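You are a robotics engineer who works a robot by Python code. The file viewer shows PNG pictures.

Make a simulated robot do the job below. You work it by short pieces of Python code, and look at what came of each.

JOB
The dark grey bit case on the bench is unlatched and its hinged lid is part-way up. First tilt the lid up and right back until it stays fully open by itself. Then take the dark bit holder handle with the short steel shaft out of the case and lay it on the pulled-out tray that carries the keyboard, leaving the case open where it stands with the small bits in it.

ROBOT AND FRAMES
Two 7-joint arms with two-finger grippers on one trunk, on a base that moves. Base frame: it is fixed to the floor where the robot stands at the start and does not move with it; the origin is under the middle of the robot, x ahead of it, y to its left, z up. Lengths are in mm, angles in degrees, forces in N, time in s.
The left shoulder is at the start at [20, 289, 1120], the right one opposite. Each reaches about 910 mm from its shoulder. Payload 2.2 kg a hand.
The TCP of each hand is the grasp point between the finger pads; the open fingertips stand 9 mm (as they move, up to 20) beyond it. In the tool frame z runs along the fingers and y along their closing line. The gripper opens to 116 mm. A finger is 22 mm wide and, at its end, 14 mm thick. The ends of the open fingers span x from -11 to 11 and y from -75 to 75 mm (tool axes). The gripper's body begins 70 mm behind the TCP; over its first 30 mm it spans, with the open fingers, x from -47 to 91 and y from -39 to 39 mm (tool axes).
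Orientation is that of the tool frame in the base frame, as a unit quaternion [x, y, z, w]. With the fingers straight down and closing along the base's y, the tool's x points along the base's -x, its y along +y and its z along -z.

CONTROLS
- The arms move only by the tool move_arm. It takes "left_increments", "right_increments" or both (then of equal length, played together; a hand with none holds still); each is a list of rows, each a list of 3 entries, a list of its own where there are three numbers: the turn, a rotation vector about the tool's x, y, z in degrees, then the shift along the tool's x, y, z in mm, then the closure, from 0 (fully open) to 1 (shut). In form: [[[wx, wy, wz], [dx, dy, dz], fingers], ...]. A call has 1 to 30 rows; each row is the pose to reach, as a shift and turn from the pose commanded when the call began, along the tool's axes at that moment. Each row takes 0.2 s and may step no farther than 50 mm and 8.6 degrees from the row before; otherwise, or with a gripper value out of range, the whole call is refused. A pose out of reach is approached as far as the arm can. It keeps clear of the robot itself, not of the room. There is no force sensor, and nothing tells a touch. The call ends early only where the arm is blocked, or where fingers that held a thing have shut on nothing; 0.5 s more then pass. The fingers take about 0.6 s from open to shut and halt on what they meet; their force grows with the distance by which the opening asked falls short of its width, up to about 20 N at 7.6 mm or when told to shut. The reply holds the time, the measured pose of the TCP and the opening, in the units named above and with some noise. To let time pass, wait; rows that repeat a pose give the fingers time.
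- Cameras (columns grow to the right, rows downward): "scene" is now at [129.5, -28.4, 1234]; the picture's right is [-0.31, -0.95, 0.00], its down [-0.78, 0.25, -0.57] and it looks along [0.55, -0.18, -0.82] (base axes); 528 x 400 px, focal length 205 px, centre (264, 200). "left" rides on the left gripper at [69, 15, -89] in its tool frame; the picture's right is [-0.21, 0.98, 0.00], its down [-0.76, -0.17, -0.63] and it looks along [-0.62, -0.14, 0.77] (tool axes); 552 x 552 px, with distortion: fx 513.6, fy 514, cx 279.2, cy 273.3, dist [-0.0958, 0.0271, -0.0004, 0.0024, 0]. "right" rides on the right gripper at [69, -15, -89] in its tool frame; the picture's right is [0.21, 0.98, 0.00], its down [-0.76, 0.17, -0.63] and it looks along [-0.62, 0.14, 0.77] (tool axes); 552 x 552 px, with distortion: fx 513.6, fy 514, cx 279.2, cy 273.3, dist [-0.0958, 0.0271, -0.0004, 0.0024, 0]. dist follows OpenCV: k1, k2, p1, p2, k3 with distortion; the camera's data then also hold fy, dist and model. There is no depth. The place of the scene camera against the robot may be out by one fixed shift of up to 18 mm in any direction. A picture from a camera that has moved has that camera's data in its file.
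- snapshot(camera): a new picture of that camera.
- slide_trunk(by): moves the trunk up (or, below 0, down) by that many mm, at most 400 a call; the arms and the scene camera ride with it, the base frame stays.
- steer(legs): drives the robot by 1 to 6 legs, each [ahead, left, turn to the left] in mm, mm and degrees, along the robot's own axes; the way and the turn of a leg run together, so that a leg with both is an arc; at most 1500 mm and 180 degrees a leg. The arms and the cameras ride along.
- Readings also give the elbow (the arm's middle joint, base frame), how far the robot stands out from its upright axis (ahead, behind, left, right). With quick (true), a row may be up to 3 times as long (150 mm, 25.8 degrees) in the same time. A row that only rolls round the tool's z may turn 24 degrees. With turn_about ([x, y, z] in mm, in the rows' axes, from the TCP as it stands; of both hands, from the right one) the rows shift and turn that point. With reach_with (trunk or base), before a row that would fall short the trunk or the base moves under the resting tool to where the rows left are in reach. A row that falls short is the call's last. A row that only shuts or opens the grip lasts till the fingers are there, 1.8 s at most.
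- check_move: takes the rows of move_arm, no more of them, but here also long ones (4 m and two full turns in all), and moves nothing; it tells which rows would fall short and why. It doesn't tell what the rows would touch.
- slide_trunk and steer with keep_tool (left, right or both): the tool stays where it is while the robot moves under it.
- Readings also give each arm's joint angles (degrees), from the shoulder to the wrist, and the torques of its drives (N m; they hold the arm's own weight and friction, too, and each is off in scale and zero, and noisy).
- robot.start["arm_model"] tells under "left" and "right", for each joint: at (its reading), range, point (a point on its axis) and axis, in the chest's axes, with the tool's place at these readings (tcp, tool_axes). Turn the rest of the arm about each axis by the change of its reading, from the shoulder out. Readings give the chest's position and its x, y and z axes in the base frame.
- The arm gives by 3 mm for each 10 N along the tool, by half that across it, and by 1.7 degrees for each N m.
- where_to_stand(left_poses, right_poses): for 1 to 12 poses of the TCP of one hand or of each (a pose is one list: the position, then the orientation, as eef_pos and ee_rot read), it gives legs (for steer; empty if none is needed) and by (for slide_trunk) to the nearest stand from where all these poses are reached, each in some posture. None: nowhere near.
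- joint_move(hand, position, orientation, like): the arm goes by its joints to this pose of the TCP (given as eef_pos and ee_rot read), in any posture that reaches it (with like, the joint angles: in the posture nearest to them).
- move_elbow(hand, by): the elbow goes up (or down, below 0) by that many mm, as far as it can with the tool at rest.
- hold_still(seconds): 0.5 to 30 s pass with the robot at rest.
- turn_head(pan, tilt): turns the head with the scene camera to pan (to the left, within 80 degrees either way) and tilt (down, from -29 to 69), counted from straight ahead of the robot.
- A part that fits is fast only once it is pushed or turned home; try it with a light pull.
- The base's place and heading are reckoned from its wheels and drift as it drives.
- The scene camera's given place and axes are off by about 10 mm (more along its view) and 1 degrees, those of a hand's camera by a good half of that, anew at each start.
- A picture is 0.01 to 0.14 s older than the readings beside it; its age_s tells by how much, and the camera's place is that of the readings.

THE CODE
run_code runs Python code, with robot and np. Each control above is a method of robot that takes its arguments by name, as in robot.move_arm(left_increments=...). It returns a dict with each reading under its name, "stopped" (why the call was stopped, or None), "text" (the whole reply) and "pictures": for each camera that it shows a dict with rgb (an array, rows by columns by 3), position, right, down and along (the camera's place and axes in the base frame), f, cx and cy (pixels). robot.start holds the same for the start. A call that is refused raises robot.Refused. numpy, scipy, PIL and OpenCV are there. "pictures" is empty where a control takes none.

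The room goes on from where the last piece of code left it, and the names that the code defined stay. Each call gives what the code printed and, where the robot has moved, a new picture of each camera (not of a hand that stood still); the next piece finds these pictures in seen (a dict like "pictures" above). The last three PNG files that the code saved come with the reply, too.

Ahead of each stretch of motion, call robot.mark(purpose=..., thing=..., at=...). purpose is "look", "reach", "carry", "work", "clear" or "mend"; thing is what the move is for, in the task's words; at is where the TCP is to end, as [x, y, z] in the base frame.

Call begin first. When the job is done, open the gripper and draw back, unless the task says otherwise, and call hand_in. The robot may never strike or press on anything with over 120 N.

Request:
begin()

```text
The code runs in /workdir/runs/start0.
t: 0.0
left_eef_pos: [551.1, 251.6, 1096.2]
left_ee_rot: [0.0, 1.0, 0.0, -0.001]
left_finger_gap: 114.0
left_joint angles: [149.9, -2.0, 3.6, 84.4, -0.1, -65.2, 4.1]
left_joint torques: [18.22, 1.04, 0.33, -7.15, 0.0, 0.01, -0.14]
left_elbow: [228.7, 274.1, 1419.7]
right_eef_pos: [370.2, -157.6, 1115.7]
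right_ee_rot: [0.0, 1.0, 0.0, 0.0]
right_finger_gap: 114.3
right_joint angles: [169.6, 8.4, 29.3, 116.4, -14.5, -59.2, 35.4]
right_joint torques: [13.96, 1.17, 1.66, -5.48, 0.01, -0.07, 0.09]
right_elbow: [110.6, -328.1, 1470.0]
trunk travel left (down, up): [-263.0, 227.0]
robot x, y, heading: [-0.3, 0.1, -0.2]
stands out: [599.0, 274.0, 348.0, 396.0]
chest position: [4.4, 0.0, 1118.6]
chest axes: [[1.0, 0.0, -0.0035], [0.0, 1.0, -0.0001], [0.0035, 0.0001, 1.0]]
head pan, tilt: [-18.2, 54.8]
at 0 s; pictures: scene, right, left
```

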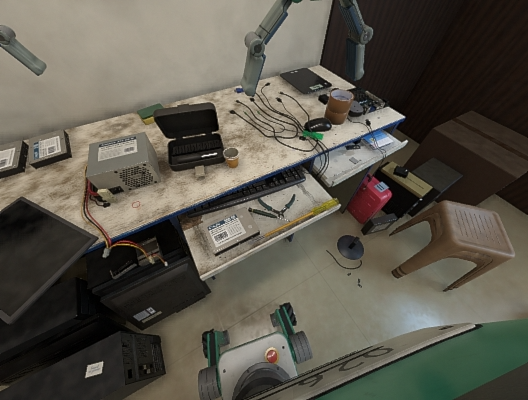

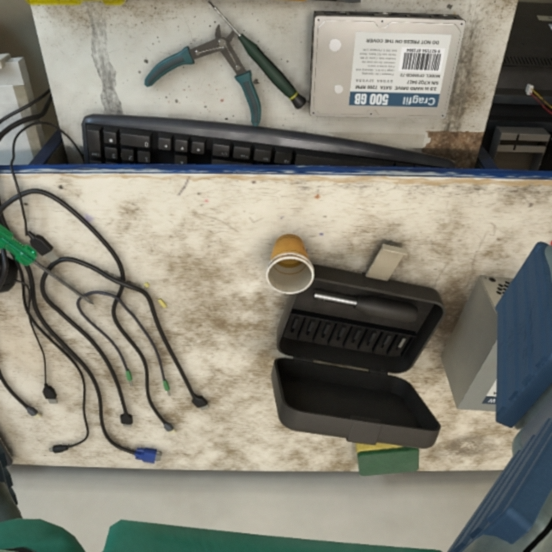

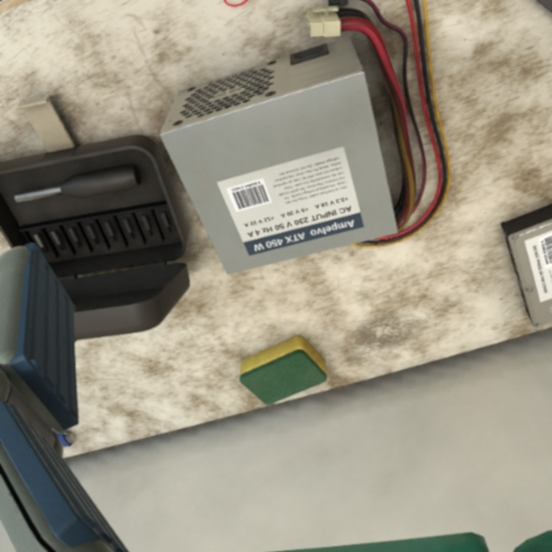

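```python
import numpy as np, cv2, json
from PIL import Image
S=robot.start
print(S.keys())
for k,p in S['pictures'].items():
    print(k,{a:(b if a!='rgb' else b.shape) for a,b in p.items()})
    Image.fromarray(p['rgb']).save(f's_{k}.png')
print(S['arm_model'])
def crop(p,box,sc,name,gain=1.0,gamma=1.0):
    im=p['rgb'][box[1]:box[3],box[0]:box[2]].astype(float)/255
    im=np.clip(im*gain,0,1)**gamma
    im=cv2.resize((im*255).astype(np.uint8),None,fx=sc,fy=sc,interpolation=cv2.INTER_CUBIC)
    Image.fromarray(im).save(name)
P0=S['pictures']
crop(P0['scene'],(130,80,350,290),5,'a.png',1,0.7)
crop(P0['right'],(250,220,470,470),4,'b.png',1,0.6)
crop(P0['left'],(0,80,220,350),4,'c.png',1,0.6)
```

```text
dict_keys(['stopped', 'text', 't', 'left_eef_pos', 'left_ee_rot', 'left_finger_gap', 'left_joint angles', 'left_joint torques', 'left_elbow', 'right_eef_pos', 'right_ee_rot', 'right_finger_gap', 'right_joint angles', 'right_joint torques', 'right_elbow', 'trunk travel left (down, up)', 'robot x, y, heading', 'stands out', 'chest position', 'chest axes', 'head pan, tilt', 'pictures', 'arm_model'])
scene {'position': array([ 129.5,  -28.4, 1234. ]), 'right': array([-0.3121, -0.9501,  0.0011]), 'down': array([-0.7779,  0.2548, -0.5745]), 'along': array([ 0.5455, -0.1802, -0.8185]), 'f': 205.1, 'cx': 264.0, 'cy': 200.0, 'age_s': 0.082, 'rgb': (400, 528, 3)}
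right {'position': array([ 300.5, -171. , 1206.6]), 'right': array([-0.2155,  0.9765, -0.0017]), 'down': array([0.7573, 0.1681, 0.6311]), 'along': array([ 0.6166,  0.1348, -0.7756]), 'f': 513.6, 'cx': 279.2, 'cy': 273.3, 'fy': 514.0, 'dist': array([-0.0958,  0.0271, -0.0004,  0.0024,  0.    ]), 'model': 'radial', 'age_s': 0.103, 'rgb': (552, 552, 3)}
left {'position': array([ 482.6,  266.7, 1186.1]), 'right': array([ 2.140e-01,  9.768e-01, -9.000e-04]), 'down': array([ 0.7576, -0.1654,  0.6314]), 'along': array([ 0.6166, -0.1358, -0.7754]), 'f': 513.6, 'cx': 279.2, 'cy': 273.3, 'fy': 514.0, 'dist': array([-0.0958,  0.0271, -0.0004,  0.0024,  0.    ]), 'model': 'radial', 'age_s': 0.078, 'rgb': (552, 552, 3)}
{'left': {'at': [149.9, -2.03, 3.58, 84.45, -0.06, -65.24, 4.14], 'range': [[-66.0, 170.0], [-23.0, 147.0], [-147.0, 147.0], [2.0, 144.0], [-164.0, 164.0], [-115.0, 115.0], [-172.0, 172.0]], 'point': [[16.1, 215.6, 1.1], [16.1, 288.5, 1.1], [70.5, 284.6, 95.7], [224.5, 273.6, 300.8], [335.0, 265.7, 284.9], [542.5, 250.7, 190.4], [542.9, 250.7, 135.4]], 'axis': [[0.0, -1.0, -0.0001], [-0.8669, 0.0, 0.4985], [-0.4982, 0.0355, -0.8663], [0.0718, 0.9974, -0.0004], [-0.9082, 0.0655, 0.4133], [-0.0722, -0.9974, -0.0005], [-0.006, -0.0001, 1.0]], 'slides': [False, False, False, False, False, False, False], 'tcp': [543.8, 250.7, -17.2], 'tool_axes': [[-1.0, 0.0, -0.006], [0.0, 1.0, 0.0001], [0.006, 0.0001, -1.0]]}, 'right': {'at': [169.6, 8.37, 29.27, 116.36, -14.46, -59.19, 35.45], 'range': [[-66.0, 170.0], [-23.0, 147.0], [-147.0, 147.0], [2.0, 144.0], [-164.0, 164.0], [-115.0, 115.0], [-172.0, 172.0]], 'point': [[16.1, -215.7, 1.1], [16.1, -288.7, 1.1], [35.2, -304.5, 107.4], [107.1, -326.5, 352.9], [199.7, -270.3, 324.3], [360.3, -156.5, 208.3], [360.6, -156.5, 153.3]], 'axis':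 [[0.0, -1.0, -0.0001], [0.9842, 0.0, -0.1772], [0.1753, -0.1456, 0.9737], [-0.4588, 0.863, 0.2116], [0.7027, 0.4981, -0.508], [0.58, -0.8146, 0.0036], [0.0061, -0.0001, -1.0]], 'slides': [False, False, False, False, False, False, False], 'tcp': [361.5, -156.5, 0.7], 'tool_axes': [[-1.0, -0.0001, -0.0061], [-0.0001, 1.0, -0.0001], [0.0061, -0.0001, -1.0]]}}
at 0 s; pictures: a.png, b.png, c.png
```

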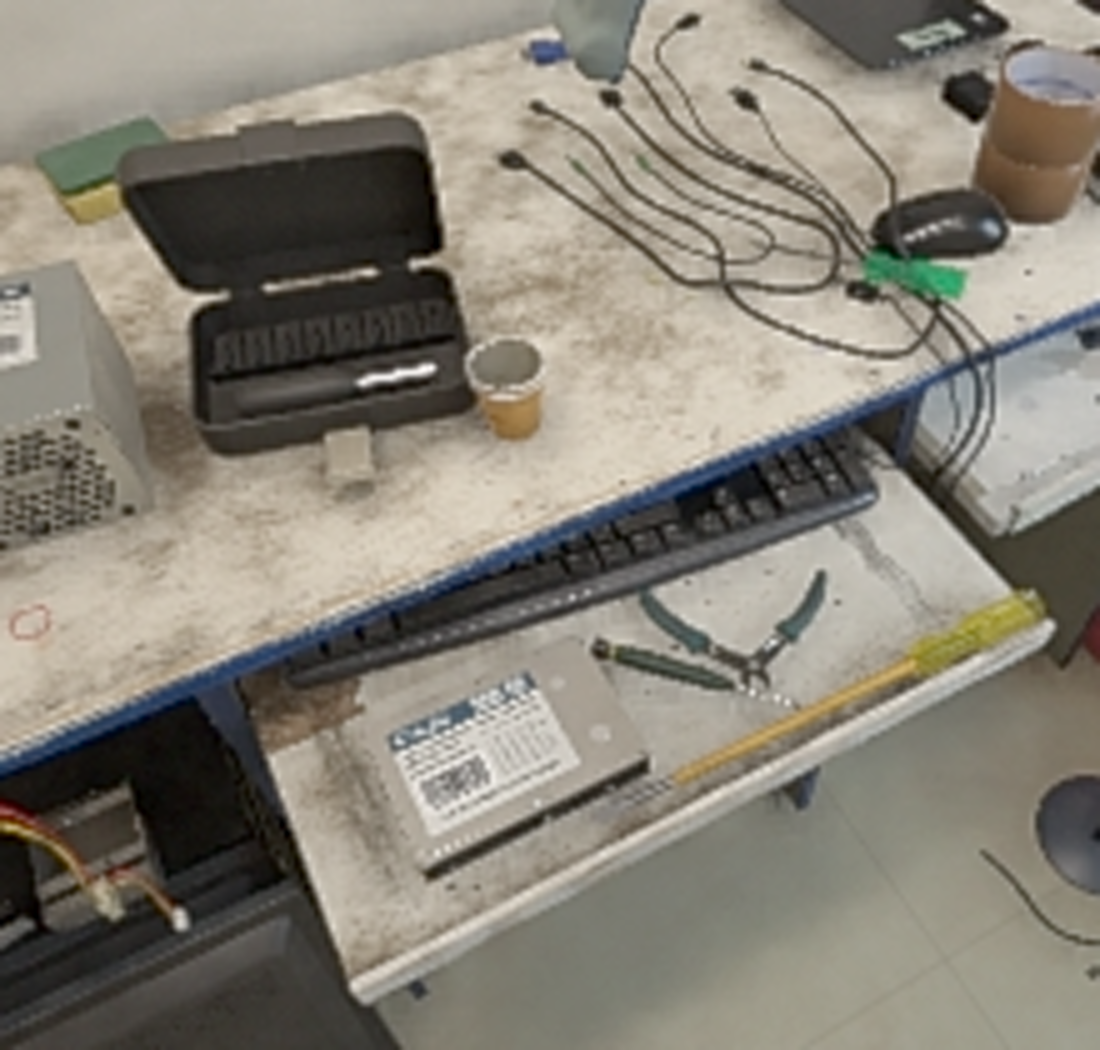

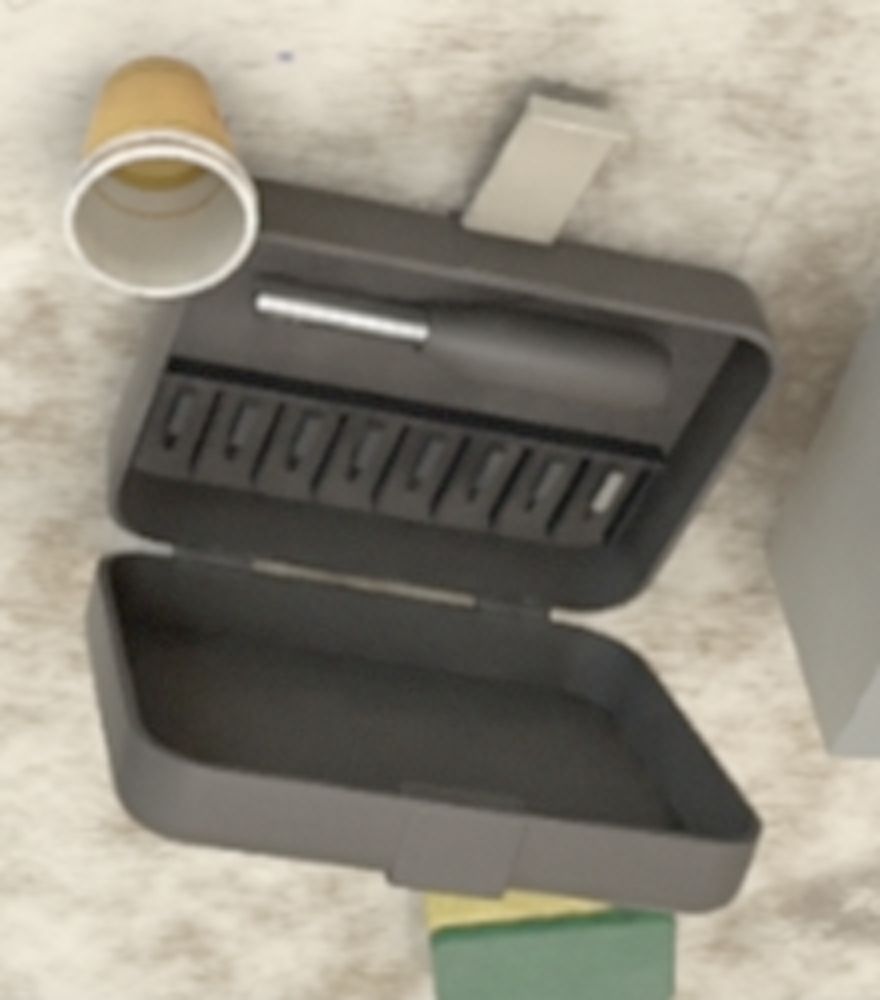

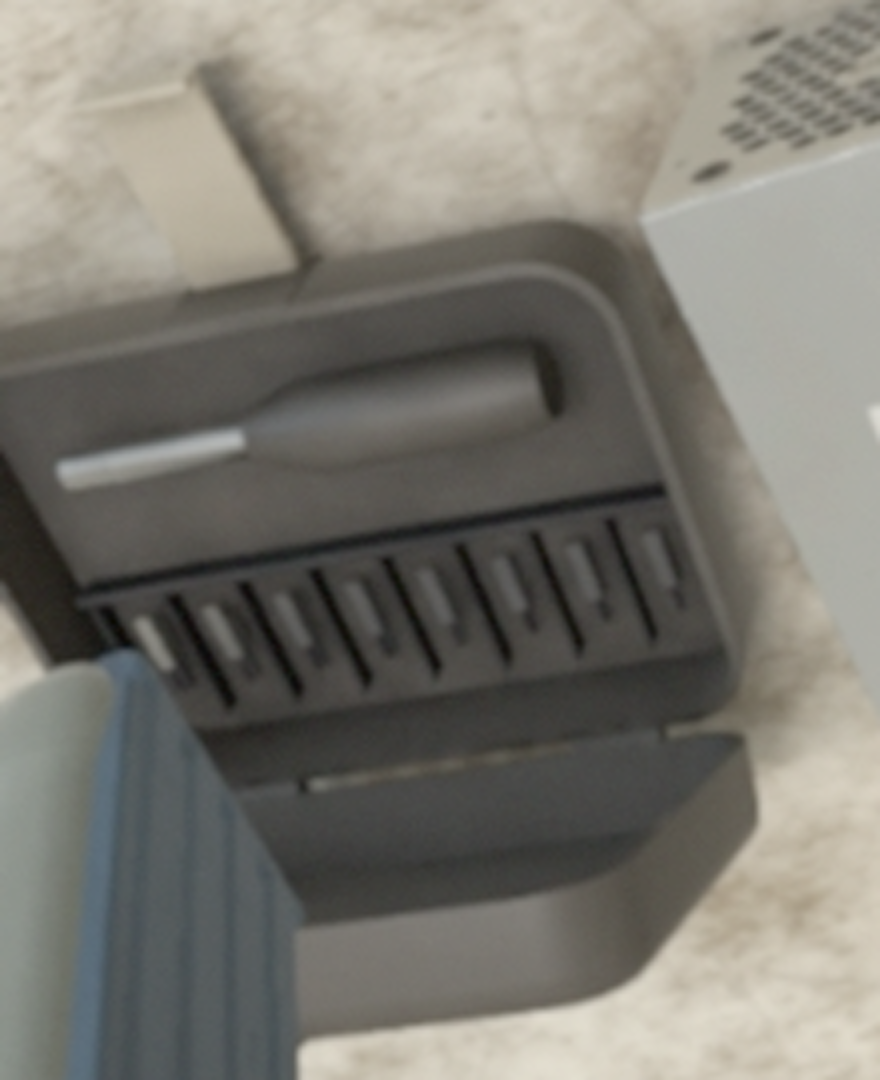

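```python
from scipy.spatial.transform import Rotation as Rot
def Kd(p):
    K=np.array([[p['f'],0,p['cx']],[0,p.get('fy',p['f']),p['cy']],[0,0,1.]])
    d=np.array(p['dist'],float) if 'dist' in p else np.zeros(5)
    return K,d
def Rc(p):
    M=np.array([p['right'],p['down'],p['along']],float).T
    u,s,vt=np.linalg.svd(M); return u@vt
def ray(p,uv):
    K,d=Kd(p)
    x=cv2.undistortPoints(np.array([[uv]],float),K,d)[0,0]
    v=Rc(p)@np.array([x[0],x[1],1.]); return np.array(p['position'],float),v/np.linalg.norm(v)
def proj(p,X):
    K,d=Kd(p); X=np.atleast_2d(np.array(X,float))
    c=(X-p['position'])@Rc(p)
    return cv2.projectPoints(c,np.zeros(3),np.zeros(3),K,d)[0][:,0]
def tri(*obs):
    A=np.zeros((3,3));b=np.zeros(3);rs=[]
    for p,uv in obs:
        o,v=ray(p,uv);M=np.eye(3)-np.outer(v,v);A+=M;b+=M@o;rs.append((o,M))
    X=np.linalg.solve(A,b)
    return X.round(1),[round(float(np.linalg.norm(M@(X-o))),1) for o,M in rs]
def onz(p,uv,z):
    o,v=ray(p,uv); return (o+v*(z-o[2])/v[2]).round(1)
def un(org,sc): return lambda x,y:(org[0]+(x+.5)/sc-.5,org[1]+(y+.5)/sc-.5)
a=un((130,80),5);b=un((250,220),4);c=un((0,80),4)
R_,L_,S_=P0['right'],P0['left'],P0['scene']
F={'tip':(b(258,303),c(60,476),a(436,369)),'shaftbase':(b(428,333),c(245,440),a(358,381)),
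'latch root L':(b(552,242),c(297,268),a(325,432)),
'latch root R':(b(464,226),c(192,290),a(368,428)),
'gapR':(b(252,566),c(310,786),a(378,271)),
'gapL':(b(476,602),c(570,746),a(265,287)),
'div L':(b(665,455),c(665,492),a(212,378)),
'div R':(b(168,365),c(80,600),a(462,338)),
}
for k,(r,l,s) in F.items():
    print(k,tri((R_,r),(L_,l)),tri((R_,r),(L_,l),(S_,s)))
crop(P0['right'],(0,0,552,552),2,'a.png',1,0.8)
crop(P0['left'],(0,0,552,552),2,'b.png',1,0.8)
crop(P0['scene'],(0,0,528,400),2.5,'c.png',1,0.8)
```

```text
tip (array([677.4, -45.7, 757.8]), [2.8, 2.8]) (array([676.9, -44.1, 759. ]), [3.5, 2.7, 2.3])
shaftbase (array([678.2,   6.1, 758.4]), [2.3, 2.3]) (array([677.7,   7.5, 760.7]), [2.9, 2.7, 2.6])
latch root L (array([643.4,  34.1, 749.4]), [2.8, 2.8]) (array([643. ,  35.4, 753.3]), [3.3, 3.9, 3.6])
latch root R (array([642.6,   6.9, 749.9]), [2.9, 2.9]) (array([642.2,   8.4, 751.9]), [3.4, 3.2, 2.4])
gapR (array([776.4, -21.7, 768.3]), [3.4, 3.4]) (array([776.1, -21.3, 769.8]), [2.8, 4.1, 1.6])
gapL (array([777.9,  53.9, 768.9]), [3.0, 3.0]) (array([776.9,  54.9, 772.3]), [3.0, 4.2, 3.4])
div L (array([718.8,  99.1, 750.9]), [1.9, 1.9]) (array([717.9, 100.4, 754.1]), [3.1, 2.6, 3.3])
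div R (array([714.4, -64.2, 751.3]), [1.7, 1.7]) (array([714.6, -64.8, 750.3]), [2.1, 1.3, 1.0])
at 0 s; pictures: a.png, b.png, c.png
```

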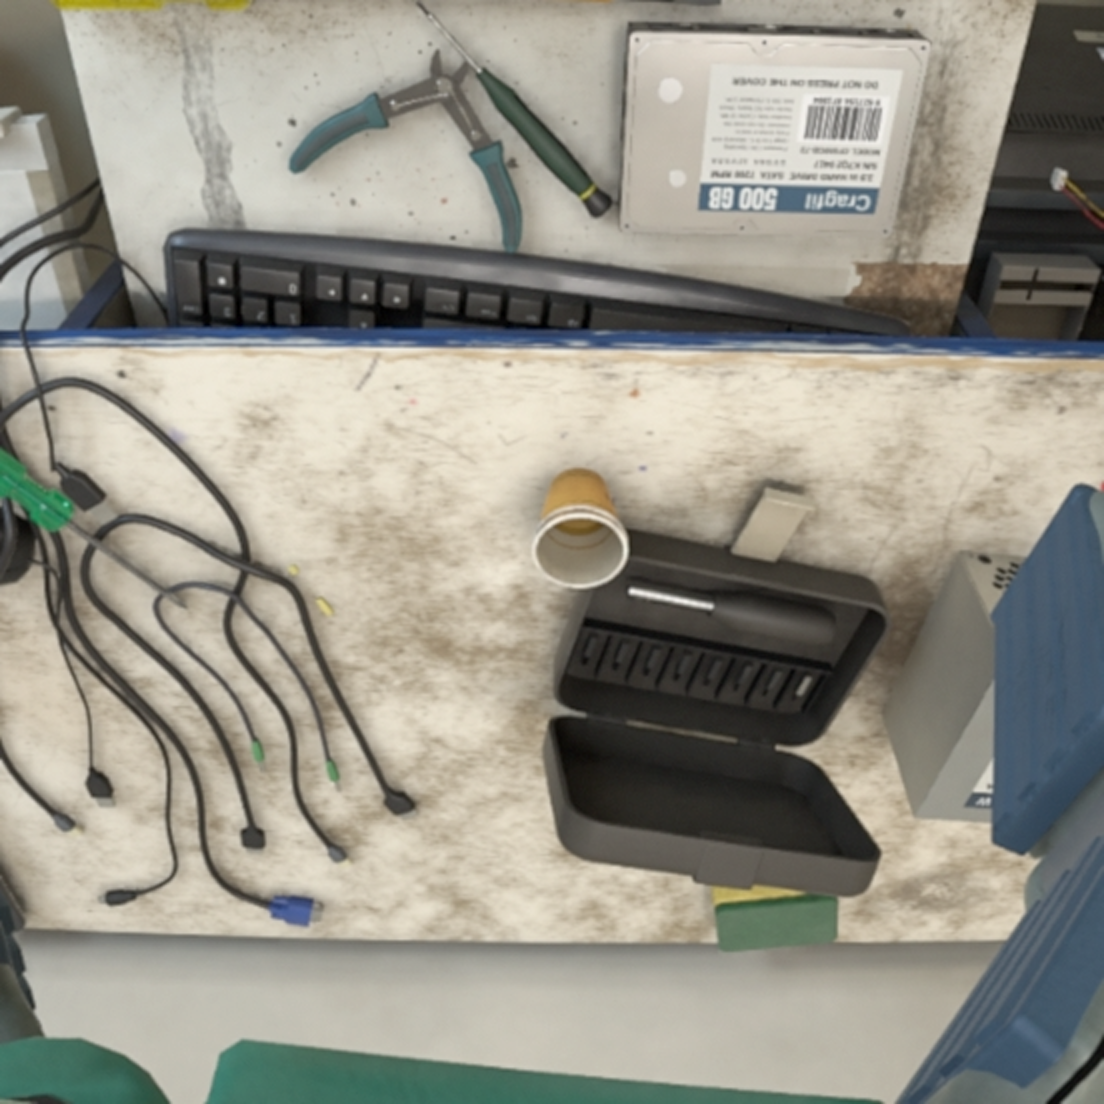

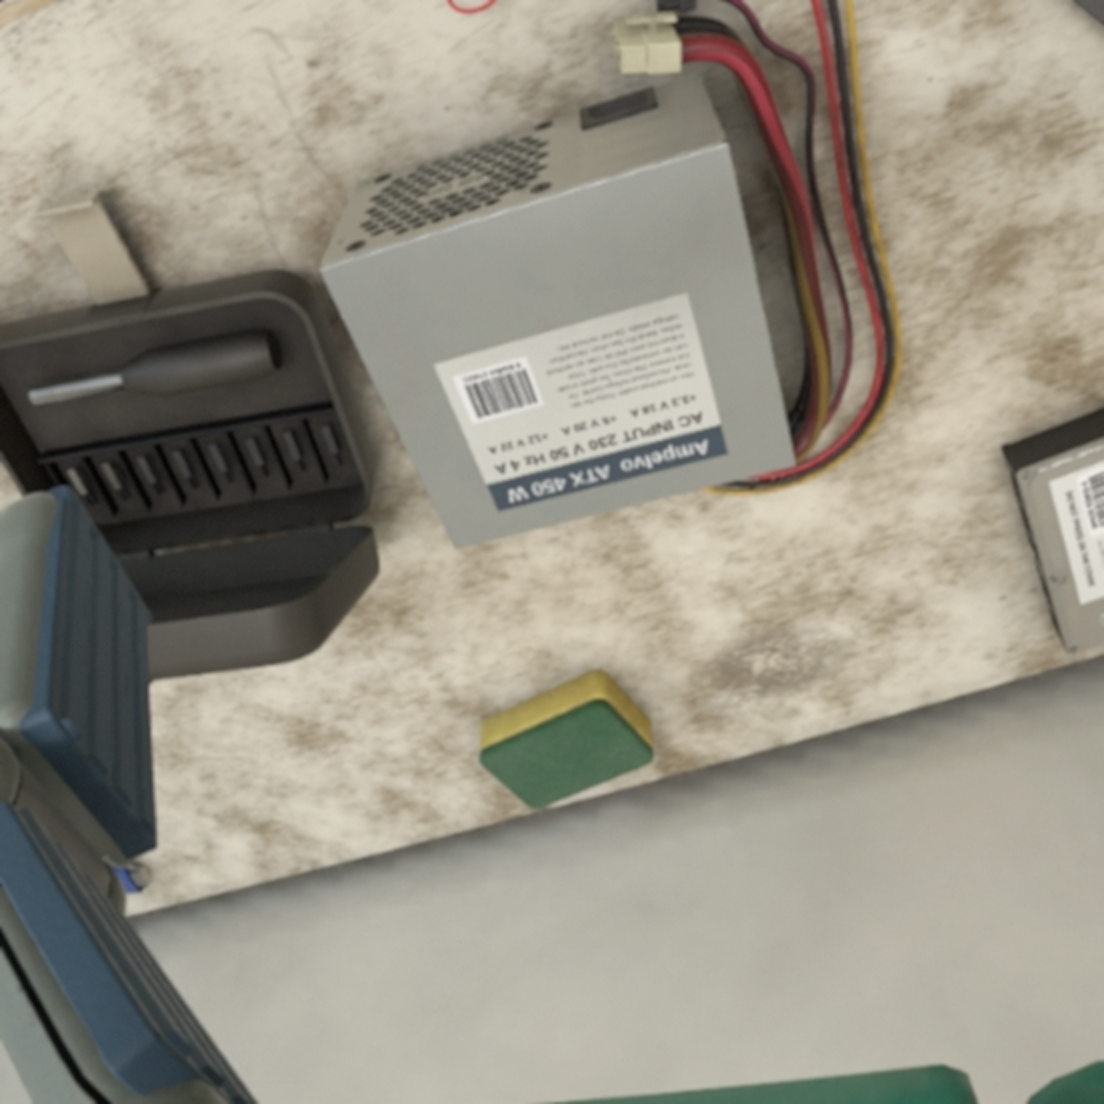

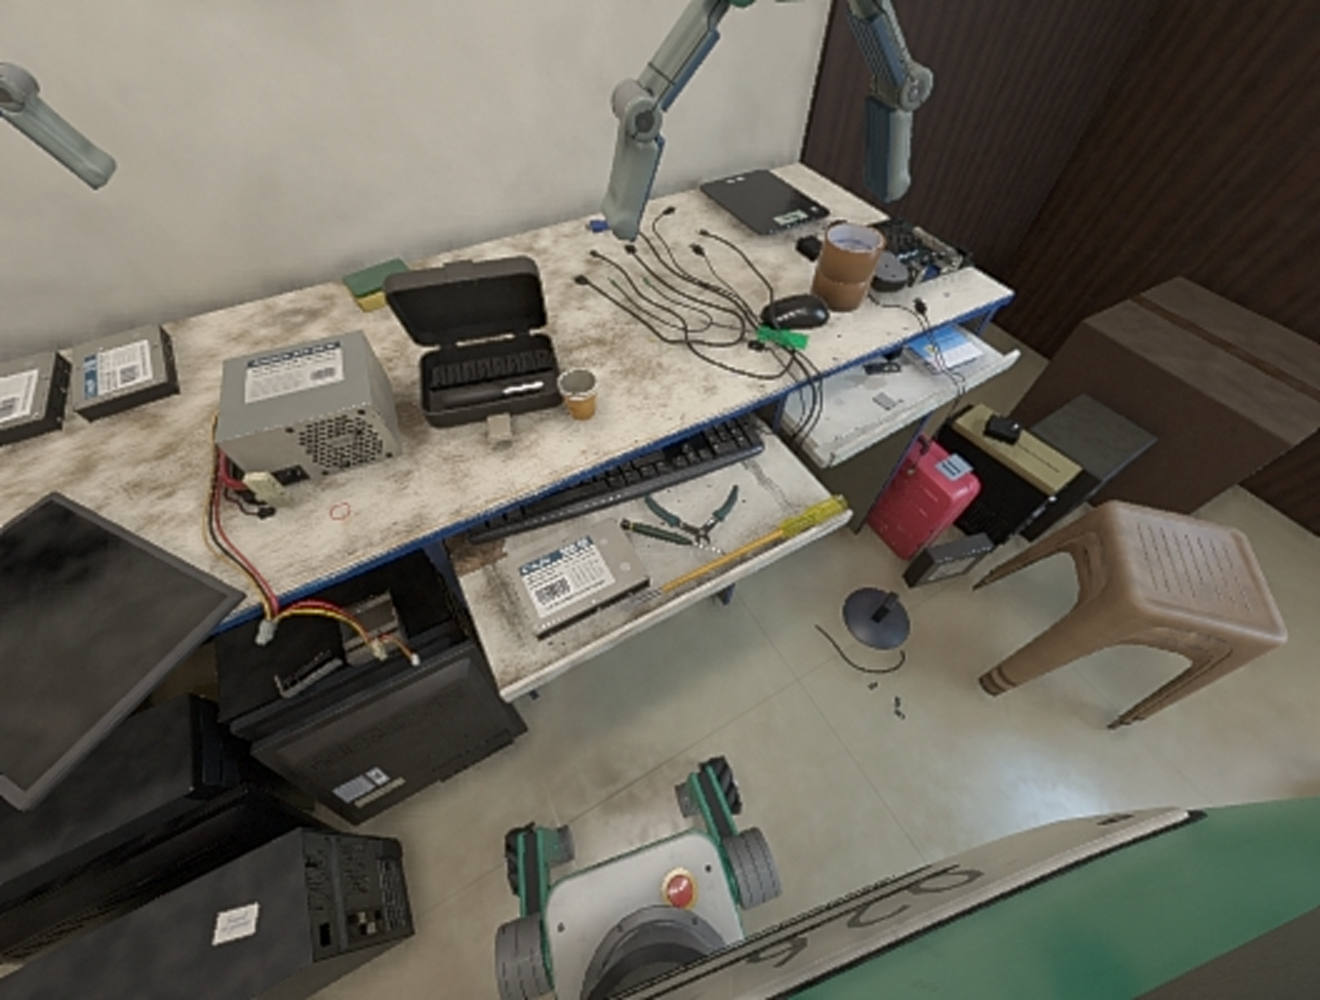

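```python
r2=un((0,0),2);s2=un((0,0),2.5)
print('tab outer R',tri((R_,b(388,880)),(S_,a(295,121))))
print('tab outer L',tri((R_,b(505,897)),(S_,a(238,127))))
print('tab rim R',tri((R_,b(402,786)),(S_,a(303,160))))
print('tab rim L',tri((R_,b(524,800)),(S_,a(245,168))))
print('cup top',tri((R_,b(162,220)),(S_,a(505,364))))
print('psu corner near',tri((L_,r2(323,268)),(S_,s2(383,392))))
print('psu corner far',tri((L_,r2(457,546)),(S_,s2(360,331)),(R_,r2(915,817))))
print('psu corner left',tri((L_,r2(726,143)),(S_,s2(214,442))))
print('sponge',tri((L_,r2(481,755)),(R_,r2(716,905))),tri((L_,r2(540,808)),(R_,r2(720,950)),(S_,a(150,118))),tri((L_,r2(654,755)),(R_,r2(837,938)),(S_,a(37,155))))
print('vga',tri((L_,r2(127,878)),(R_,r2(292,910)),(S_,a(545,50))))
print('band',tri((L_,r2(471,-3)),(S_,a(30,623))))
print('latch tip',tri((L_,c(188,82)),(R_,b(626,135))),tri((L_,c(80,105)),(R_,b(532,110))))
print('plier tips',tri((R_,r2(293,168)),(S_,a(822,572))),tri((R_,r2(510,250)),(S_,a(645,595))))
print('hdd dots',tri((R_,r2(670,90)),(S_,a(601,734))),tri((R_,r2(677,178)),(S_,a(559,683))))
print('sd end',tri((R_,r2(598,203)),(S_,a(600,648))))
print('tray dot',tri((R_,r2(413,207)),(S_,a(722,602))))
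print('usb',tri((R_,r2(400,802)),(S_,a(512,159))),tri((R_,r2(252,838)),(S_,a(610,98))))
for z in (735,745):
    print(z,'wall',[onz(R_,r2(*q),z) for q in [(100,930),(600,940),(950,942)]],[onz(L_,r2(*q),z) for q in [(140,915),(1100,657)]])
    print(z,'edge',[onz(R_,r2(*q),z) for q in [(100,346),(600,348),(950,352)]])
```

```text
tab outer R (array([752.1,   1.5, 899.7]), [0.6, 0.6])
tab outer L (array([750.1,  33.4, 902.4]), [0.9, 0.9])
tab rim R (array([735.2,   2.4, 883.2]), [2.2, 2.2])
tab rim L (array([731.3,  35.1, 886.2]), [2.7, 2.7])
cup top (array([637. , -84.8, 784.4]), [1.7, 1.7])
psu corner near (array([624.5, 138.9, 831.7]), [10.9, 10.9])
psu corner far (array([761.8, 157.8, 827.7]), [3.7, 3.1, 3.2])
psu corner left (array([601.5, 296. , 840.2]), [2.0, 2.0])
sponge (array([980.1, 105.7, 762.1]), [2.1, 2.1]) (array([1042.6,  129.3,  764.5]), [4.3, 1.7, 2.7]) (array([996.4, 213.3, 771.6]), [5.4, 0.7, 4.9])
vga (array([1102.6, -223.5,  738.6]), [4.2, 3.7, 1.6])
band (array([552.6, 216. , 749.5]), [0.6, 0.6])
latch tip (array([593.9,  35.8, 760.9]), [3.3, 3.3]) (array([593. ,   8.6, 759. ]), [3.1, 3.1])
plier tips (array([ 523.9, -276.8,  627.3]), [1.6, 1.6]) (array([ 548.7, -146.8,  622.1]), [0.9, 0.9])
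hdd dots (array([432.3, -83. , 652.3]), [2.0, 2.0]) (array([475.6, -66.9, 654.6]), [1.9, 1.9])
sd end (array([ 506.3, -102.5,  633.6]), [2.3, 2.3])
tray dot (array([ 550.5, -209.5,  582.8]), [1.3, 1.3])
usb (array([ 940.8, -152.4,  736.1]), [0.3, 0.3]) (array([1032.2, -264.3,  723.6]), [0.9, 0.9])
735 wall [array([1195.2, -395.3,  735. ]), array([1101.1,   41.4,  735. ]), array([1043.6,  349.1,  735. ])] [array([1153.3, -239.3,  735. ]), array([1002.9,  504.5,  735. ])]
735 edge [array([ 595.4, -352.4,  735. ]), array([542.4, -96.9, 735. ]), array([504.1,  80.8, 735. ])]
745 wall [array([1176.3, -390.5,  745. ]), array([1084.1,   36.9,  745. ]), array([1027.8,  338.1,  745. ])] [array([1138.5, -228.1,  745. ]), array([991.3, 499.2, 745. ])]
745 edge [array([ 589.1, -348.5,  745. ]), array([537.3, -98.5, 745. ]), array([499.8,  75.4, 745. ])]
at 0 s; pictures: none, as the robot has not moved
```

```python
print('tray corners',[onz(S_,a(*q),628) for q in [(360,1000),(1052,625),(240,690),(880,450)]])
print('tray right edge',[onz(R_,r2(*q),625) for q in [(65,10),(135,320)]])
print('kbd front',[onz(R_,r2(*q),630) for q in [(175,232),(500,252)]])
print('plier',[onz(R_,r2(*q),628) for q in [(290,165),(370,95),(440,55)]])
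print('yellow',[onz(R_,r2(*q),635) for q in [(60,8),(245,8)]])
print('wheels',[onz(S_,s2(*q),60) for q in [(520,828),(715,758),(500,930),(775,850)]])
print('pc',[onz(S_,s2(*q),0) for q in [(412,935),(527,728),(340,822),(875,645),(900,715),(820,628),(990,690)]])
print('pc top',[onz(S_,s2(*q),180) for q in [(400,840),(300,828)]])
def quat(yaw,lean=0):
    # fingers down, turned by yaw about Z from the start pose; lean>0: fingertips point ahead
    R0=np.array([[-1,0,0],[0,1,0],[0,0,-1.]])
    return (Rot.from_euler('y',-lean,degrees=True)*Rot.from_euler('z',yaw,degrees=True)*Rot.from_matrix(R0))
print(quat(90,20).as_matrix().round(2))
poses=[[700,18,870,*quat(90,15).as_quat()],[830,18,850,*quat(90,25).as_quat()],[678,40,756,*quat(90,0).as_quat()],[678,40,860,*quat(90,0).as_quat()],[480,-330,636,*quat(100,0).as_quat()]]
poses=[[float(x) for x in p] for p in poses]
print(robot.where_to_stand(right_poses=poses))
```

```text
tray corners [array([326.4,  92.5, 628. ]), array([ 430.3, -412.4,  628. ]), array([555.4, 140.4, 628. ]), array([ 623.4, -367.8,  628. ])]
tray right edge [array([ 461.7, -405.2,  625. ]), array([ 640.6, -371.3,  625. ])]
kbd front [array([ 574. , -344.2,  630. ]), array([ 547.2, -153.3,  630. ])]
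plier [array([ 521.2, -279.6,  628. ]), array([ 473.6, -239.3,  628. ]), array([ 445.3, -205.1,  628. ])]
yellow [array([ 458.4, -403.8,  635. ]), array([ 440.5, -307.4,  635. ])]
wheels [array([262.9, 212.5,  60. ]), array([ 259.2, -190.6,   60. ]), array([122.4, 270.6,  60. ]), array([  77.2, -240.3,   60. ])]
pc [array([165.5, 440.9,   0. ]), array([453.9, 179.2,   0. ]), array([394.7, 572.1,   0. ]), array([ 376.7, -665.1,    0. ]), array([ 216.8, -631.4,    0. ]), array([ 457.7, -557.6,    0. ]), array([ 199. , -862.6,    0. ])]
pc top [array([296.1, 386.1, 180. ]), array([368.2, 550.1, 180. ])]
[[-0.   -0.94  0.34]
 [-1.    0.    0.  ]
 [-0.   -0.34 -0.94]]
{'stopped': None, 'text': 'legs: [[150.0, 75.0, 0.0], [0.0, 0.0, 15.0]]\nby: 0.0', 'legs': [[150.0, 75.0, 0.0], [0.0, 0.0, 15.0]], 'by': 0.0, 'pictures': {}}
at 0 s; pictures: scene
```

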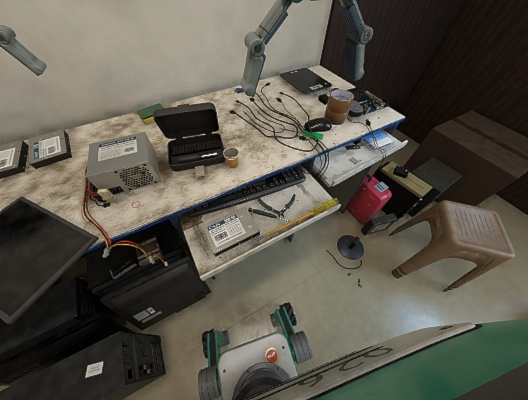

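```python
m=[onz(S_,s2(*q),780) for q in [(55,492),(247,597),(25,812),(0,795)]];print(m,(m[0]-m[1])@(m[2]-m[1])/np.linalg.norm(m[0]-m[1])/np.linalg.norm(m[2]-m[1]))
from scipy.optimize import least_squares
AM=S['arm_model']['right']
def fk(q):
    R=np.eye(3);t=np.zeros(3);pts=[]
    for i in range(7):
        ax=np.array(AM['axis'][i]);p=np.array(AM['point'][i]);pts.append(R@p+t)
        Ri=Rot.from_rotvec(ax*np.radians(q[i]-AM['at'][i])).as_matrix()
        t=t+R@(p-Ri@p);R=R@Ri
    return R@np.array(AM['tcp'])+t,R@np.array(AM['tool_axes']).T,pts
def ik(pos,rot,base,q0,cz=1118.6):
    Rb=Rot.from_euler('z',base[2],degrees=True).as_matrix()
    p=Rb.T@(np.array(pos)-[base[0],base[1],cz])-[4.4,0,0];Rt=Rb.T@rot.as_matrix()
    def f(q):
        P,R,_=fk(q);return np.r_[P-p,200*Rot.from_matrix(R.T@Rt).as_rotvec(),0.03*(q-q0)]
    rg=np.array(AM['range']);s=least_squares(f,np.clip(q0,rg[:,0]+.1,rg[:,1]-.1),bounds=(rg[:,0],rg[:,1]))
    return s.x,np.linalg.norm(s.fun[:6])
for base in [(90,9,12),(115,12,12)]:
    q=np.array(AM['at'])
    for pos,r in [((600,0,1000),quat(50,8)),((700,18,870),quat(90,15)),((820,18,850),quat(90,20)),((885,18,770),quat(90,35)),((678,40,860),quat(90)),((678,40,756),quat(90)),((500,-330,860),quat(100)),((500,-330,636),quat(100))]:
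        q,e=ik(pos,r,base,q);print(base,pos,q.round(0),round(e,1))
```

```text
[array([649.3, 497.2, 780. ]), array([448.4, 282.2, 780. ]), array([308.3, 419.3, 780. ]), array([327.5, 441.7, 780. ])] 0.02306526656897626
(90, 9, 12) (600, 0, 1000) [144.   1.  31. 102. -33. -45.  10.] 0.0
(90, 9, 12) (700, 18, 870) [122.  -2.  28.  85. -52. -37. -22.] 0.0
(90, 9, 12) (820, 18, 850) [106.  -2.  29.  55. -51. -45. -37.] 0.0
(90, 9, 12) (885, 18, 770) [ 91.  -8.  20.  36. -60. -32. -30.] 0.0
(90, 9, 12) (678, 40, 860) [114.   1.  37.  74. -44. -54. -33.] 0.0
(90, 9, 12) (678, 40, 756) [103.  -1.  34.  68. -47. -48. -33.] 0.0
(90, 9, 12) (500, -330, 860) [150.  30. -11. 133. -64. -22. -52.] 0.0
(90, 9, 12) (500, -330, 636) [ 103.   47.   15.  114. -119.  -28.  -10.] 0.1
(115, 12, 12) (600, 0, 1000) [147.   1.  31. 107. -34. -43.  12.] 0.0
(115, 12, 12) (700, 18, 870) [125.  -3.  27.  91. -54. -35. -17.] 0.0
(115, 12, 12) (820, 18, 850) [111.  -1.  28.  64. -53. -41. -31.] 0.0
(115, 12, 12) (885, 18, 770) [ 97.  -9.  15.  49. -64. -27. -18.] 0.0
(115, 12, 12) (678, 40, 860) [116.   2.  37.  81. -45. -51. -29.] 0.0
(115, 12, 12) (678, 40, 756) [105.  -1.  33.  75. -49. -44. -28.] 0.0
(115, 12, 12) (500, -330, 860) [151.  28. -14. 137. -67. -17. -48.] 0.0
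(115, 12, 12) (500, -330, 636) [ 103.   50.   15.  118. -126.  -30.   -6.] 0.1
at 0 s; pictures: none, as the robot has not moved
```

```python
robot.mark(purpose="reach",thing="hinged lid of the bit case",at=[494,-67,1116])
r=robot.steer(legs=[[100,0,12]])
print(r['text'])
```

```text
t: 1.8
left_eef_pos: [584.2, 370.3, 1097.9]
left_ee_rot: [-0.104, 0.995, 0.0, -0.001]
left_finger_gap: 114.0
left_joint angles: [149.9, -2.0, 3.6, 84.4, -0.1, -65.3, 4.1]
left_joint torques: [18.36, 1.4, 0.13, -7.07, -0.04, 0.12, -0.15]
left_elbow: [263.9, 322.9, 1419.9]
right_eef_pos: [490.4, -66.7, 1115.7]
right_ee_rot: [-0.104, 0.995, 0.0, -0.002]
right_finger_gap: 114.3
right_joint angles: [169.6, 8.4, 29.3, 116.3, -14.4, -59.2, 35.4]
right_joint torques: [14.15, 0.46, 0.99, -5.33, -0.02, 0.02, 0.13]
right_elbow: [275.3, -285.6, 1470.7]
trunk travel left (down, up): [-263.0, 227.0]
robot x, y, heading: [93.2, 9.3, 11.8]
stands out: [598.0, 312.0, 348.0, 396.0]
chest position: [102.1, 10.0, 1119.3]
chest axes: [[0.9781, 0.2081, -0.0031], [-0.2081, 0.9781, 0.0001], [0.003, 0.0006, 1.0]]
head pan, tilt: [-18.2, 54.7]
at 2 s; pictures: scene, right, left
```

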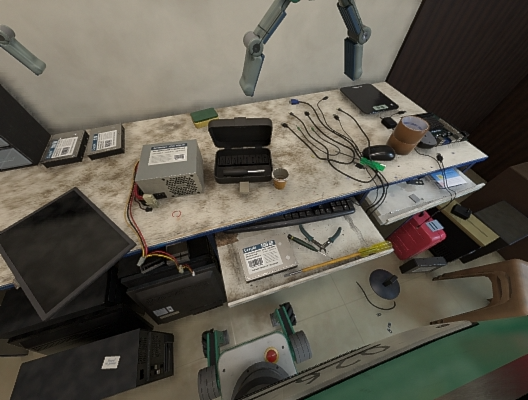

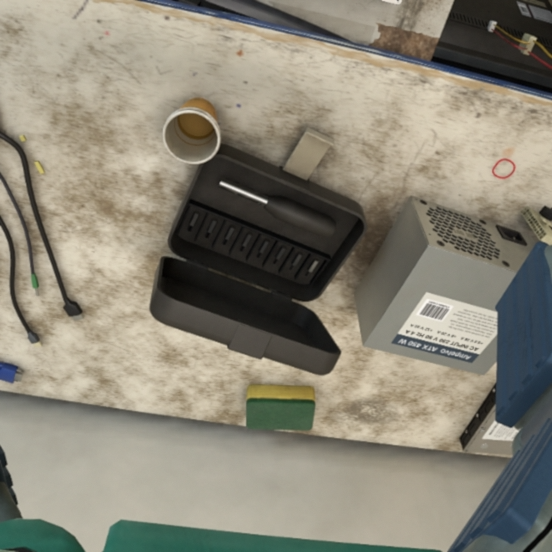

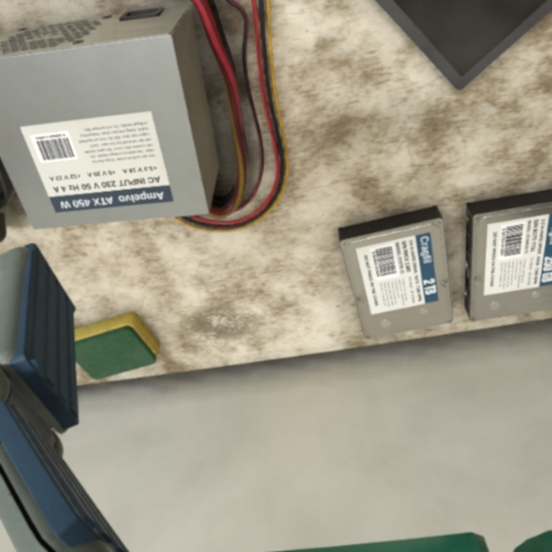

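```python
P1=dict(seen); cur=r
def rrect(x0,x1,y0,y1,rad,n=6):
    pts=[]
    for cx,cy,a0 in [(x1-rad,y1-rad,0),(x0+rad,y1-rad,90),(x0+rad,y0+rad,180),(x1-rad,y0+rad,270)]:
        for t in np.radians(np.linspace(a0,a0+90,n)): pts.append([cx+rad*np.cos(t),cy+rad*np.sin(t)])
    pts.append(pts[0]);return np.array(pts)
def model(H,yaw,D,W,hb,hl,ang,rad=17,gap=2):
    Rz=Rot.from_euler('z',yaw,degrees=True);Ry=Rot.from_euler('y',ang,degrees=True)
    o=rrect(-D-gap,-gap,-W/2,W/2,rad);f=lambda z:np.c_[o,np.full(len(o),z)]
    return [Rz.apply(f(0))+H,Rz.apply(f(-hb))+H,(Rz*Ry).apply(f(0))+H,(Rz*Ry).apply(f(hl))+H]
def over(p,box,sc,name,lines=(),pts=(),gamma=0.6):
    im=(p['rgb'][box[1]:box[3],box[0]:box[2]]/255.)**gamma
    im=cv2.resize((im*255).astype(np.uint8),None,fx=sc,fy=sc,interpolation=cv2.INTER_CUBIC)
    cols=[(255,0,0),(0,0,255),(0,255,0),(255,255,0),(255,0,255),(0,255,255)]
    T=lambda X:((proj(p,X)-box[:2]+.5)*sc-.5).round().astype(np.int32)
    for i,l in enumerate(lines): cv2.polylines(im,[T(l)],False,cols[i%6],1,cv2.LINE_AA)
    for X in pts: cv2.circle(im,tuple(int(v) for v in T(X)[0]),4,(255,0,255),1)
    Image.fromarray(im).save(name)
M=model(np.array([777,17,769.]),-1,126,180,28,25,69)
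over(P1['right'],(130,90,390,390),4,'a.png',M,[(677.4,-45.7,757.8),(678.2,6.1,758.4)])
over(P0['right'],(250,220,470,470),4,'b.png',M)
over(P0['left'],(0,80,220,350),4,'c.png',M)
```

```text
at 2 s; pictures: a.png, b.png, c.png
```

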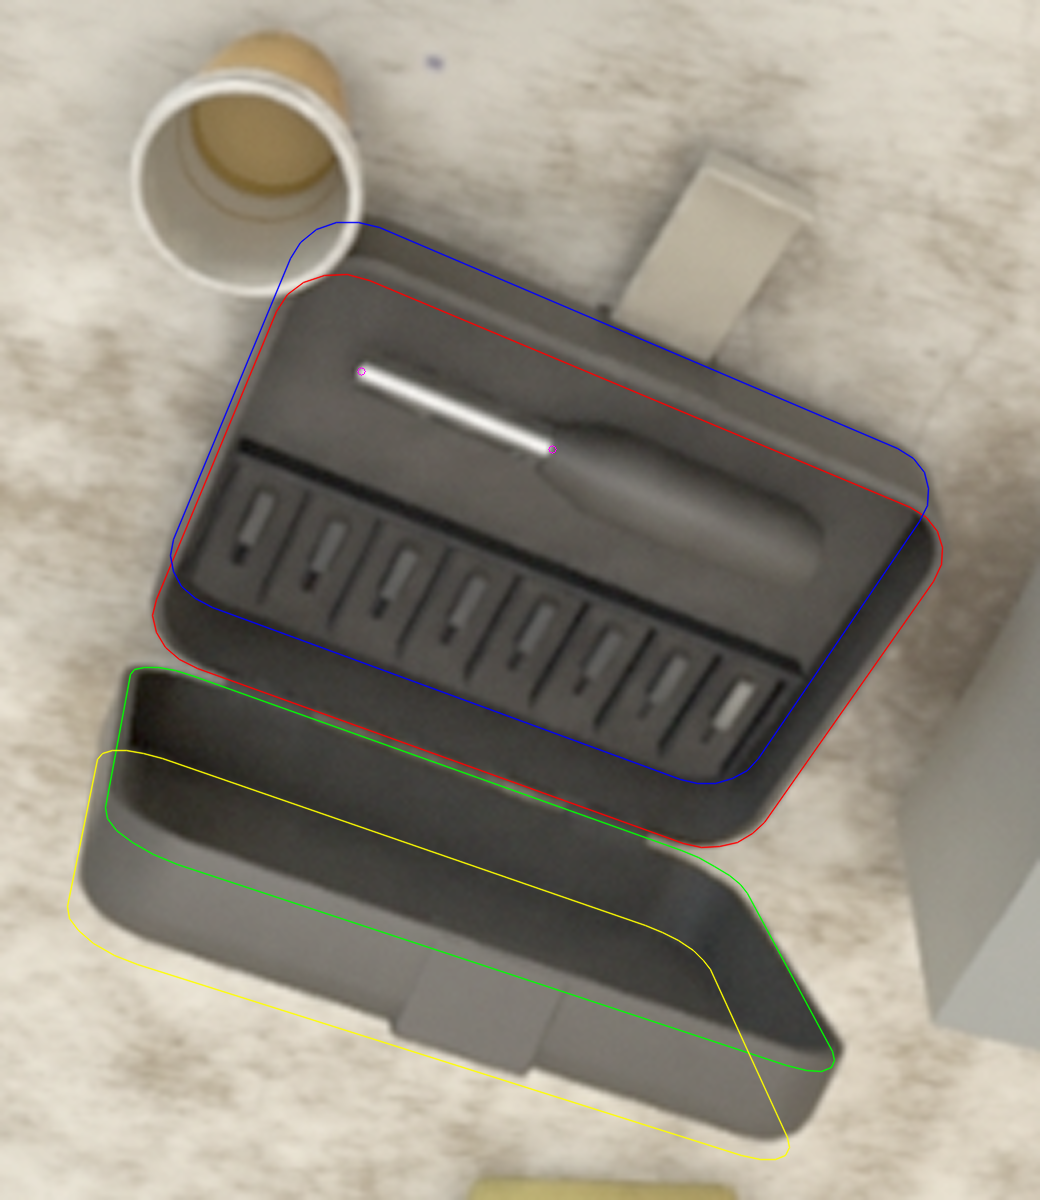

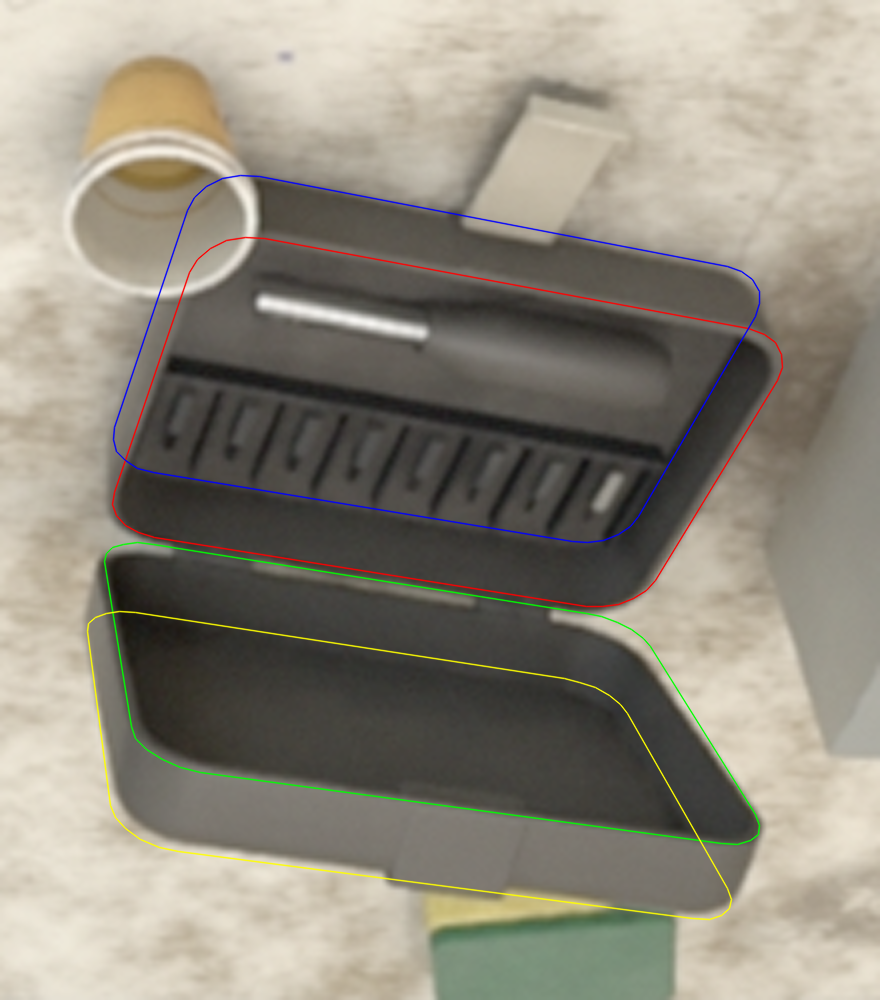

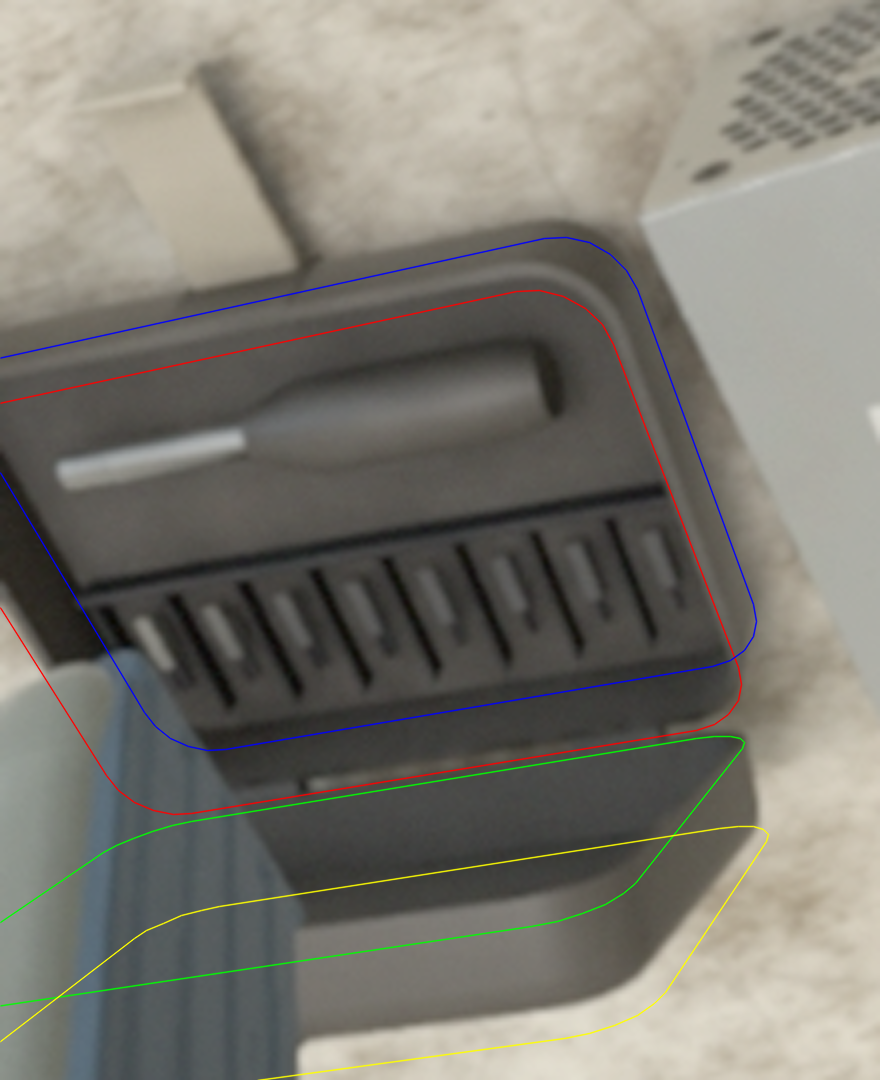

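```python
from scipy.spatial.transform import Slerp
from scipy.interpolate import CubicSpline, PchipInterpolator
def pose(r): return np.array(r['right_eef_pos'],float),Rot.from_quat(r['right_ee_rot'])
def torows(seq,start=None):
    p0,R0=start or pose(cur)
    return [[(R0.inv()*R).as_rotvec(degrees=True).round(3).tolist(),R0.inv().apply(np.array(p)-p0).round(2).tolist(),float(np.clip(g,0,1))] for p,R,g in seq]
def path(wps,g0,vmax=40,wmax=7,nmin=3):
    p0,R0=pose(cur)
    P=np.array([p0]+[w[0] for w in wps],float);Rs=Rot.concatenate([R0]+[w[1] for w in wps]);G=[g0]+[w[2] for w in wps]
    d=[max(np.linalg.norm(P[i+1]-P[i])/vmax,np.degrees((Rs[i].inv()*Rs[i+1]).magnitude())/wmax,1e-3) for i in range(len(wps))]
    T=np.r_[0,np.cumsum(d)];sp=PchipInterpolator(T,P);sl=Slerp(T,Rs)
    n=max(nmin,int(np.ceil(T[-1]+2)))
    w=np.minimum(1,np.minimum(np.arange(1,n+1),np.arange(n,0,-1))/3.);ts=np.minimum(np.cumsum(w)/w.sum()*T[-1],T[-1])
    return [(sp(t),sl(t),np.interp(t,T,G)) for t in ts]
def show(r):
    p,R=pose(r);print('t',r['t'],'stopped',r['stopped'],'pos',p,'gap',r['right_finger_gap']);print(R.as_matrix().round(3));print(r['right_joint angles'],r['right_joint torques'],r['right_elbow'],r['chest position'])
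def go(seq):
    global cur
    cur=robot.move_arm(right_increments=torows(seq));show(cur);return cur
seq=path([((660,17,910),quat(89,15),1.0)],0)
print(len(seq),robot.check_move(right_increments=torows(seq))['text'])
```

```text
14 every row is in reach
at 2 s; pictures: scene
```

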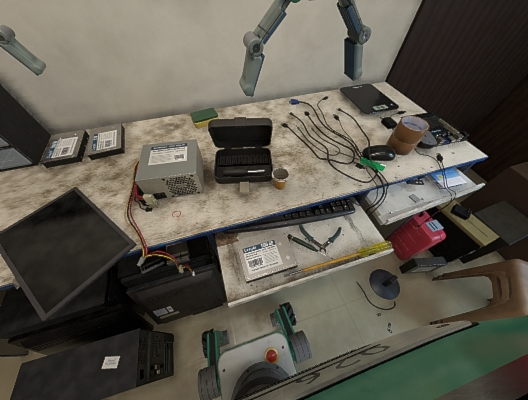

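```python
robot.mark(purpose="reach",thing="hinged lid of the bit case",at=[660,17,910])
r=go(seq)
```

```text
t 5.7 stopped None pos [660.1  16.4 912. ] gap 0.0
[[-0.016 -0.966  0.259]
 [-1.     0.017  0.002]
 [-0.006 -0.259 -0.966]]
[131.3, 0.0, 31.0, 97.1, -55.7, -37.9, -12.9] [26.13, 2.63, 2.66, -4.24, -0.07, -0.05, 0.18] [456.9, -191.2, 1339.4] [101.9, 10.9, 1119.5]
at 6 s; pictures: scene, right
```

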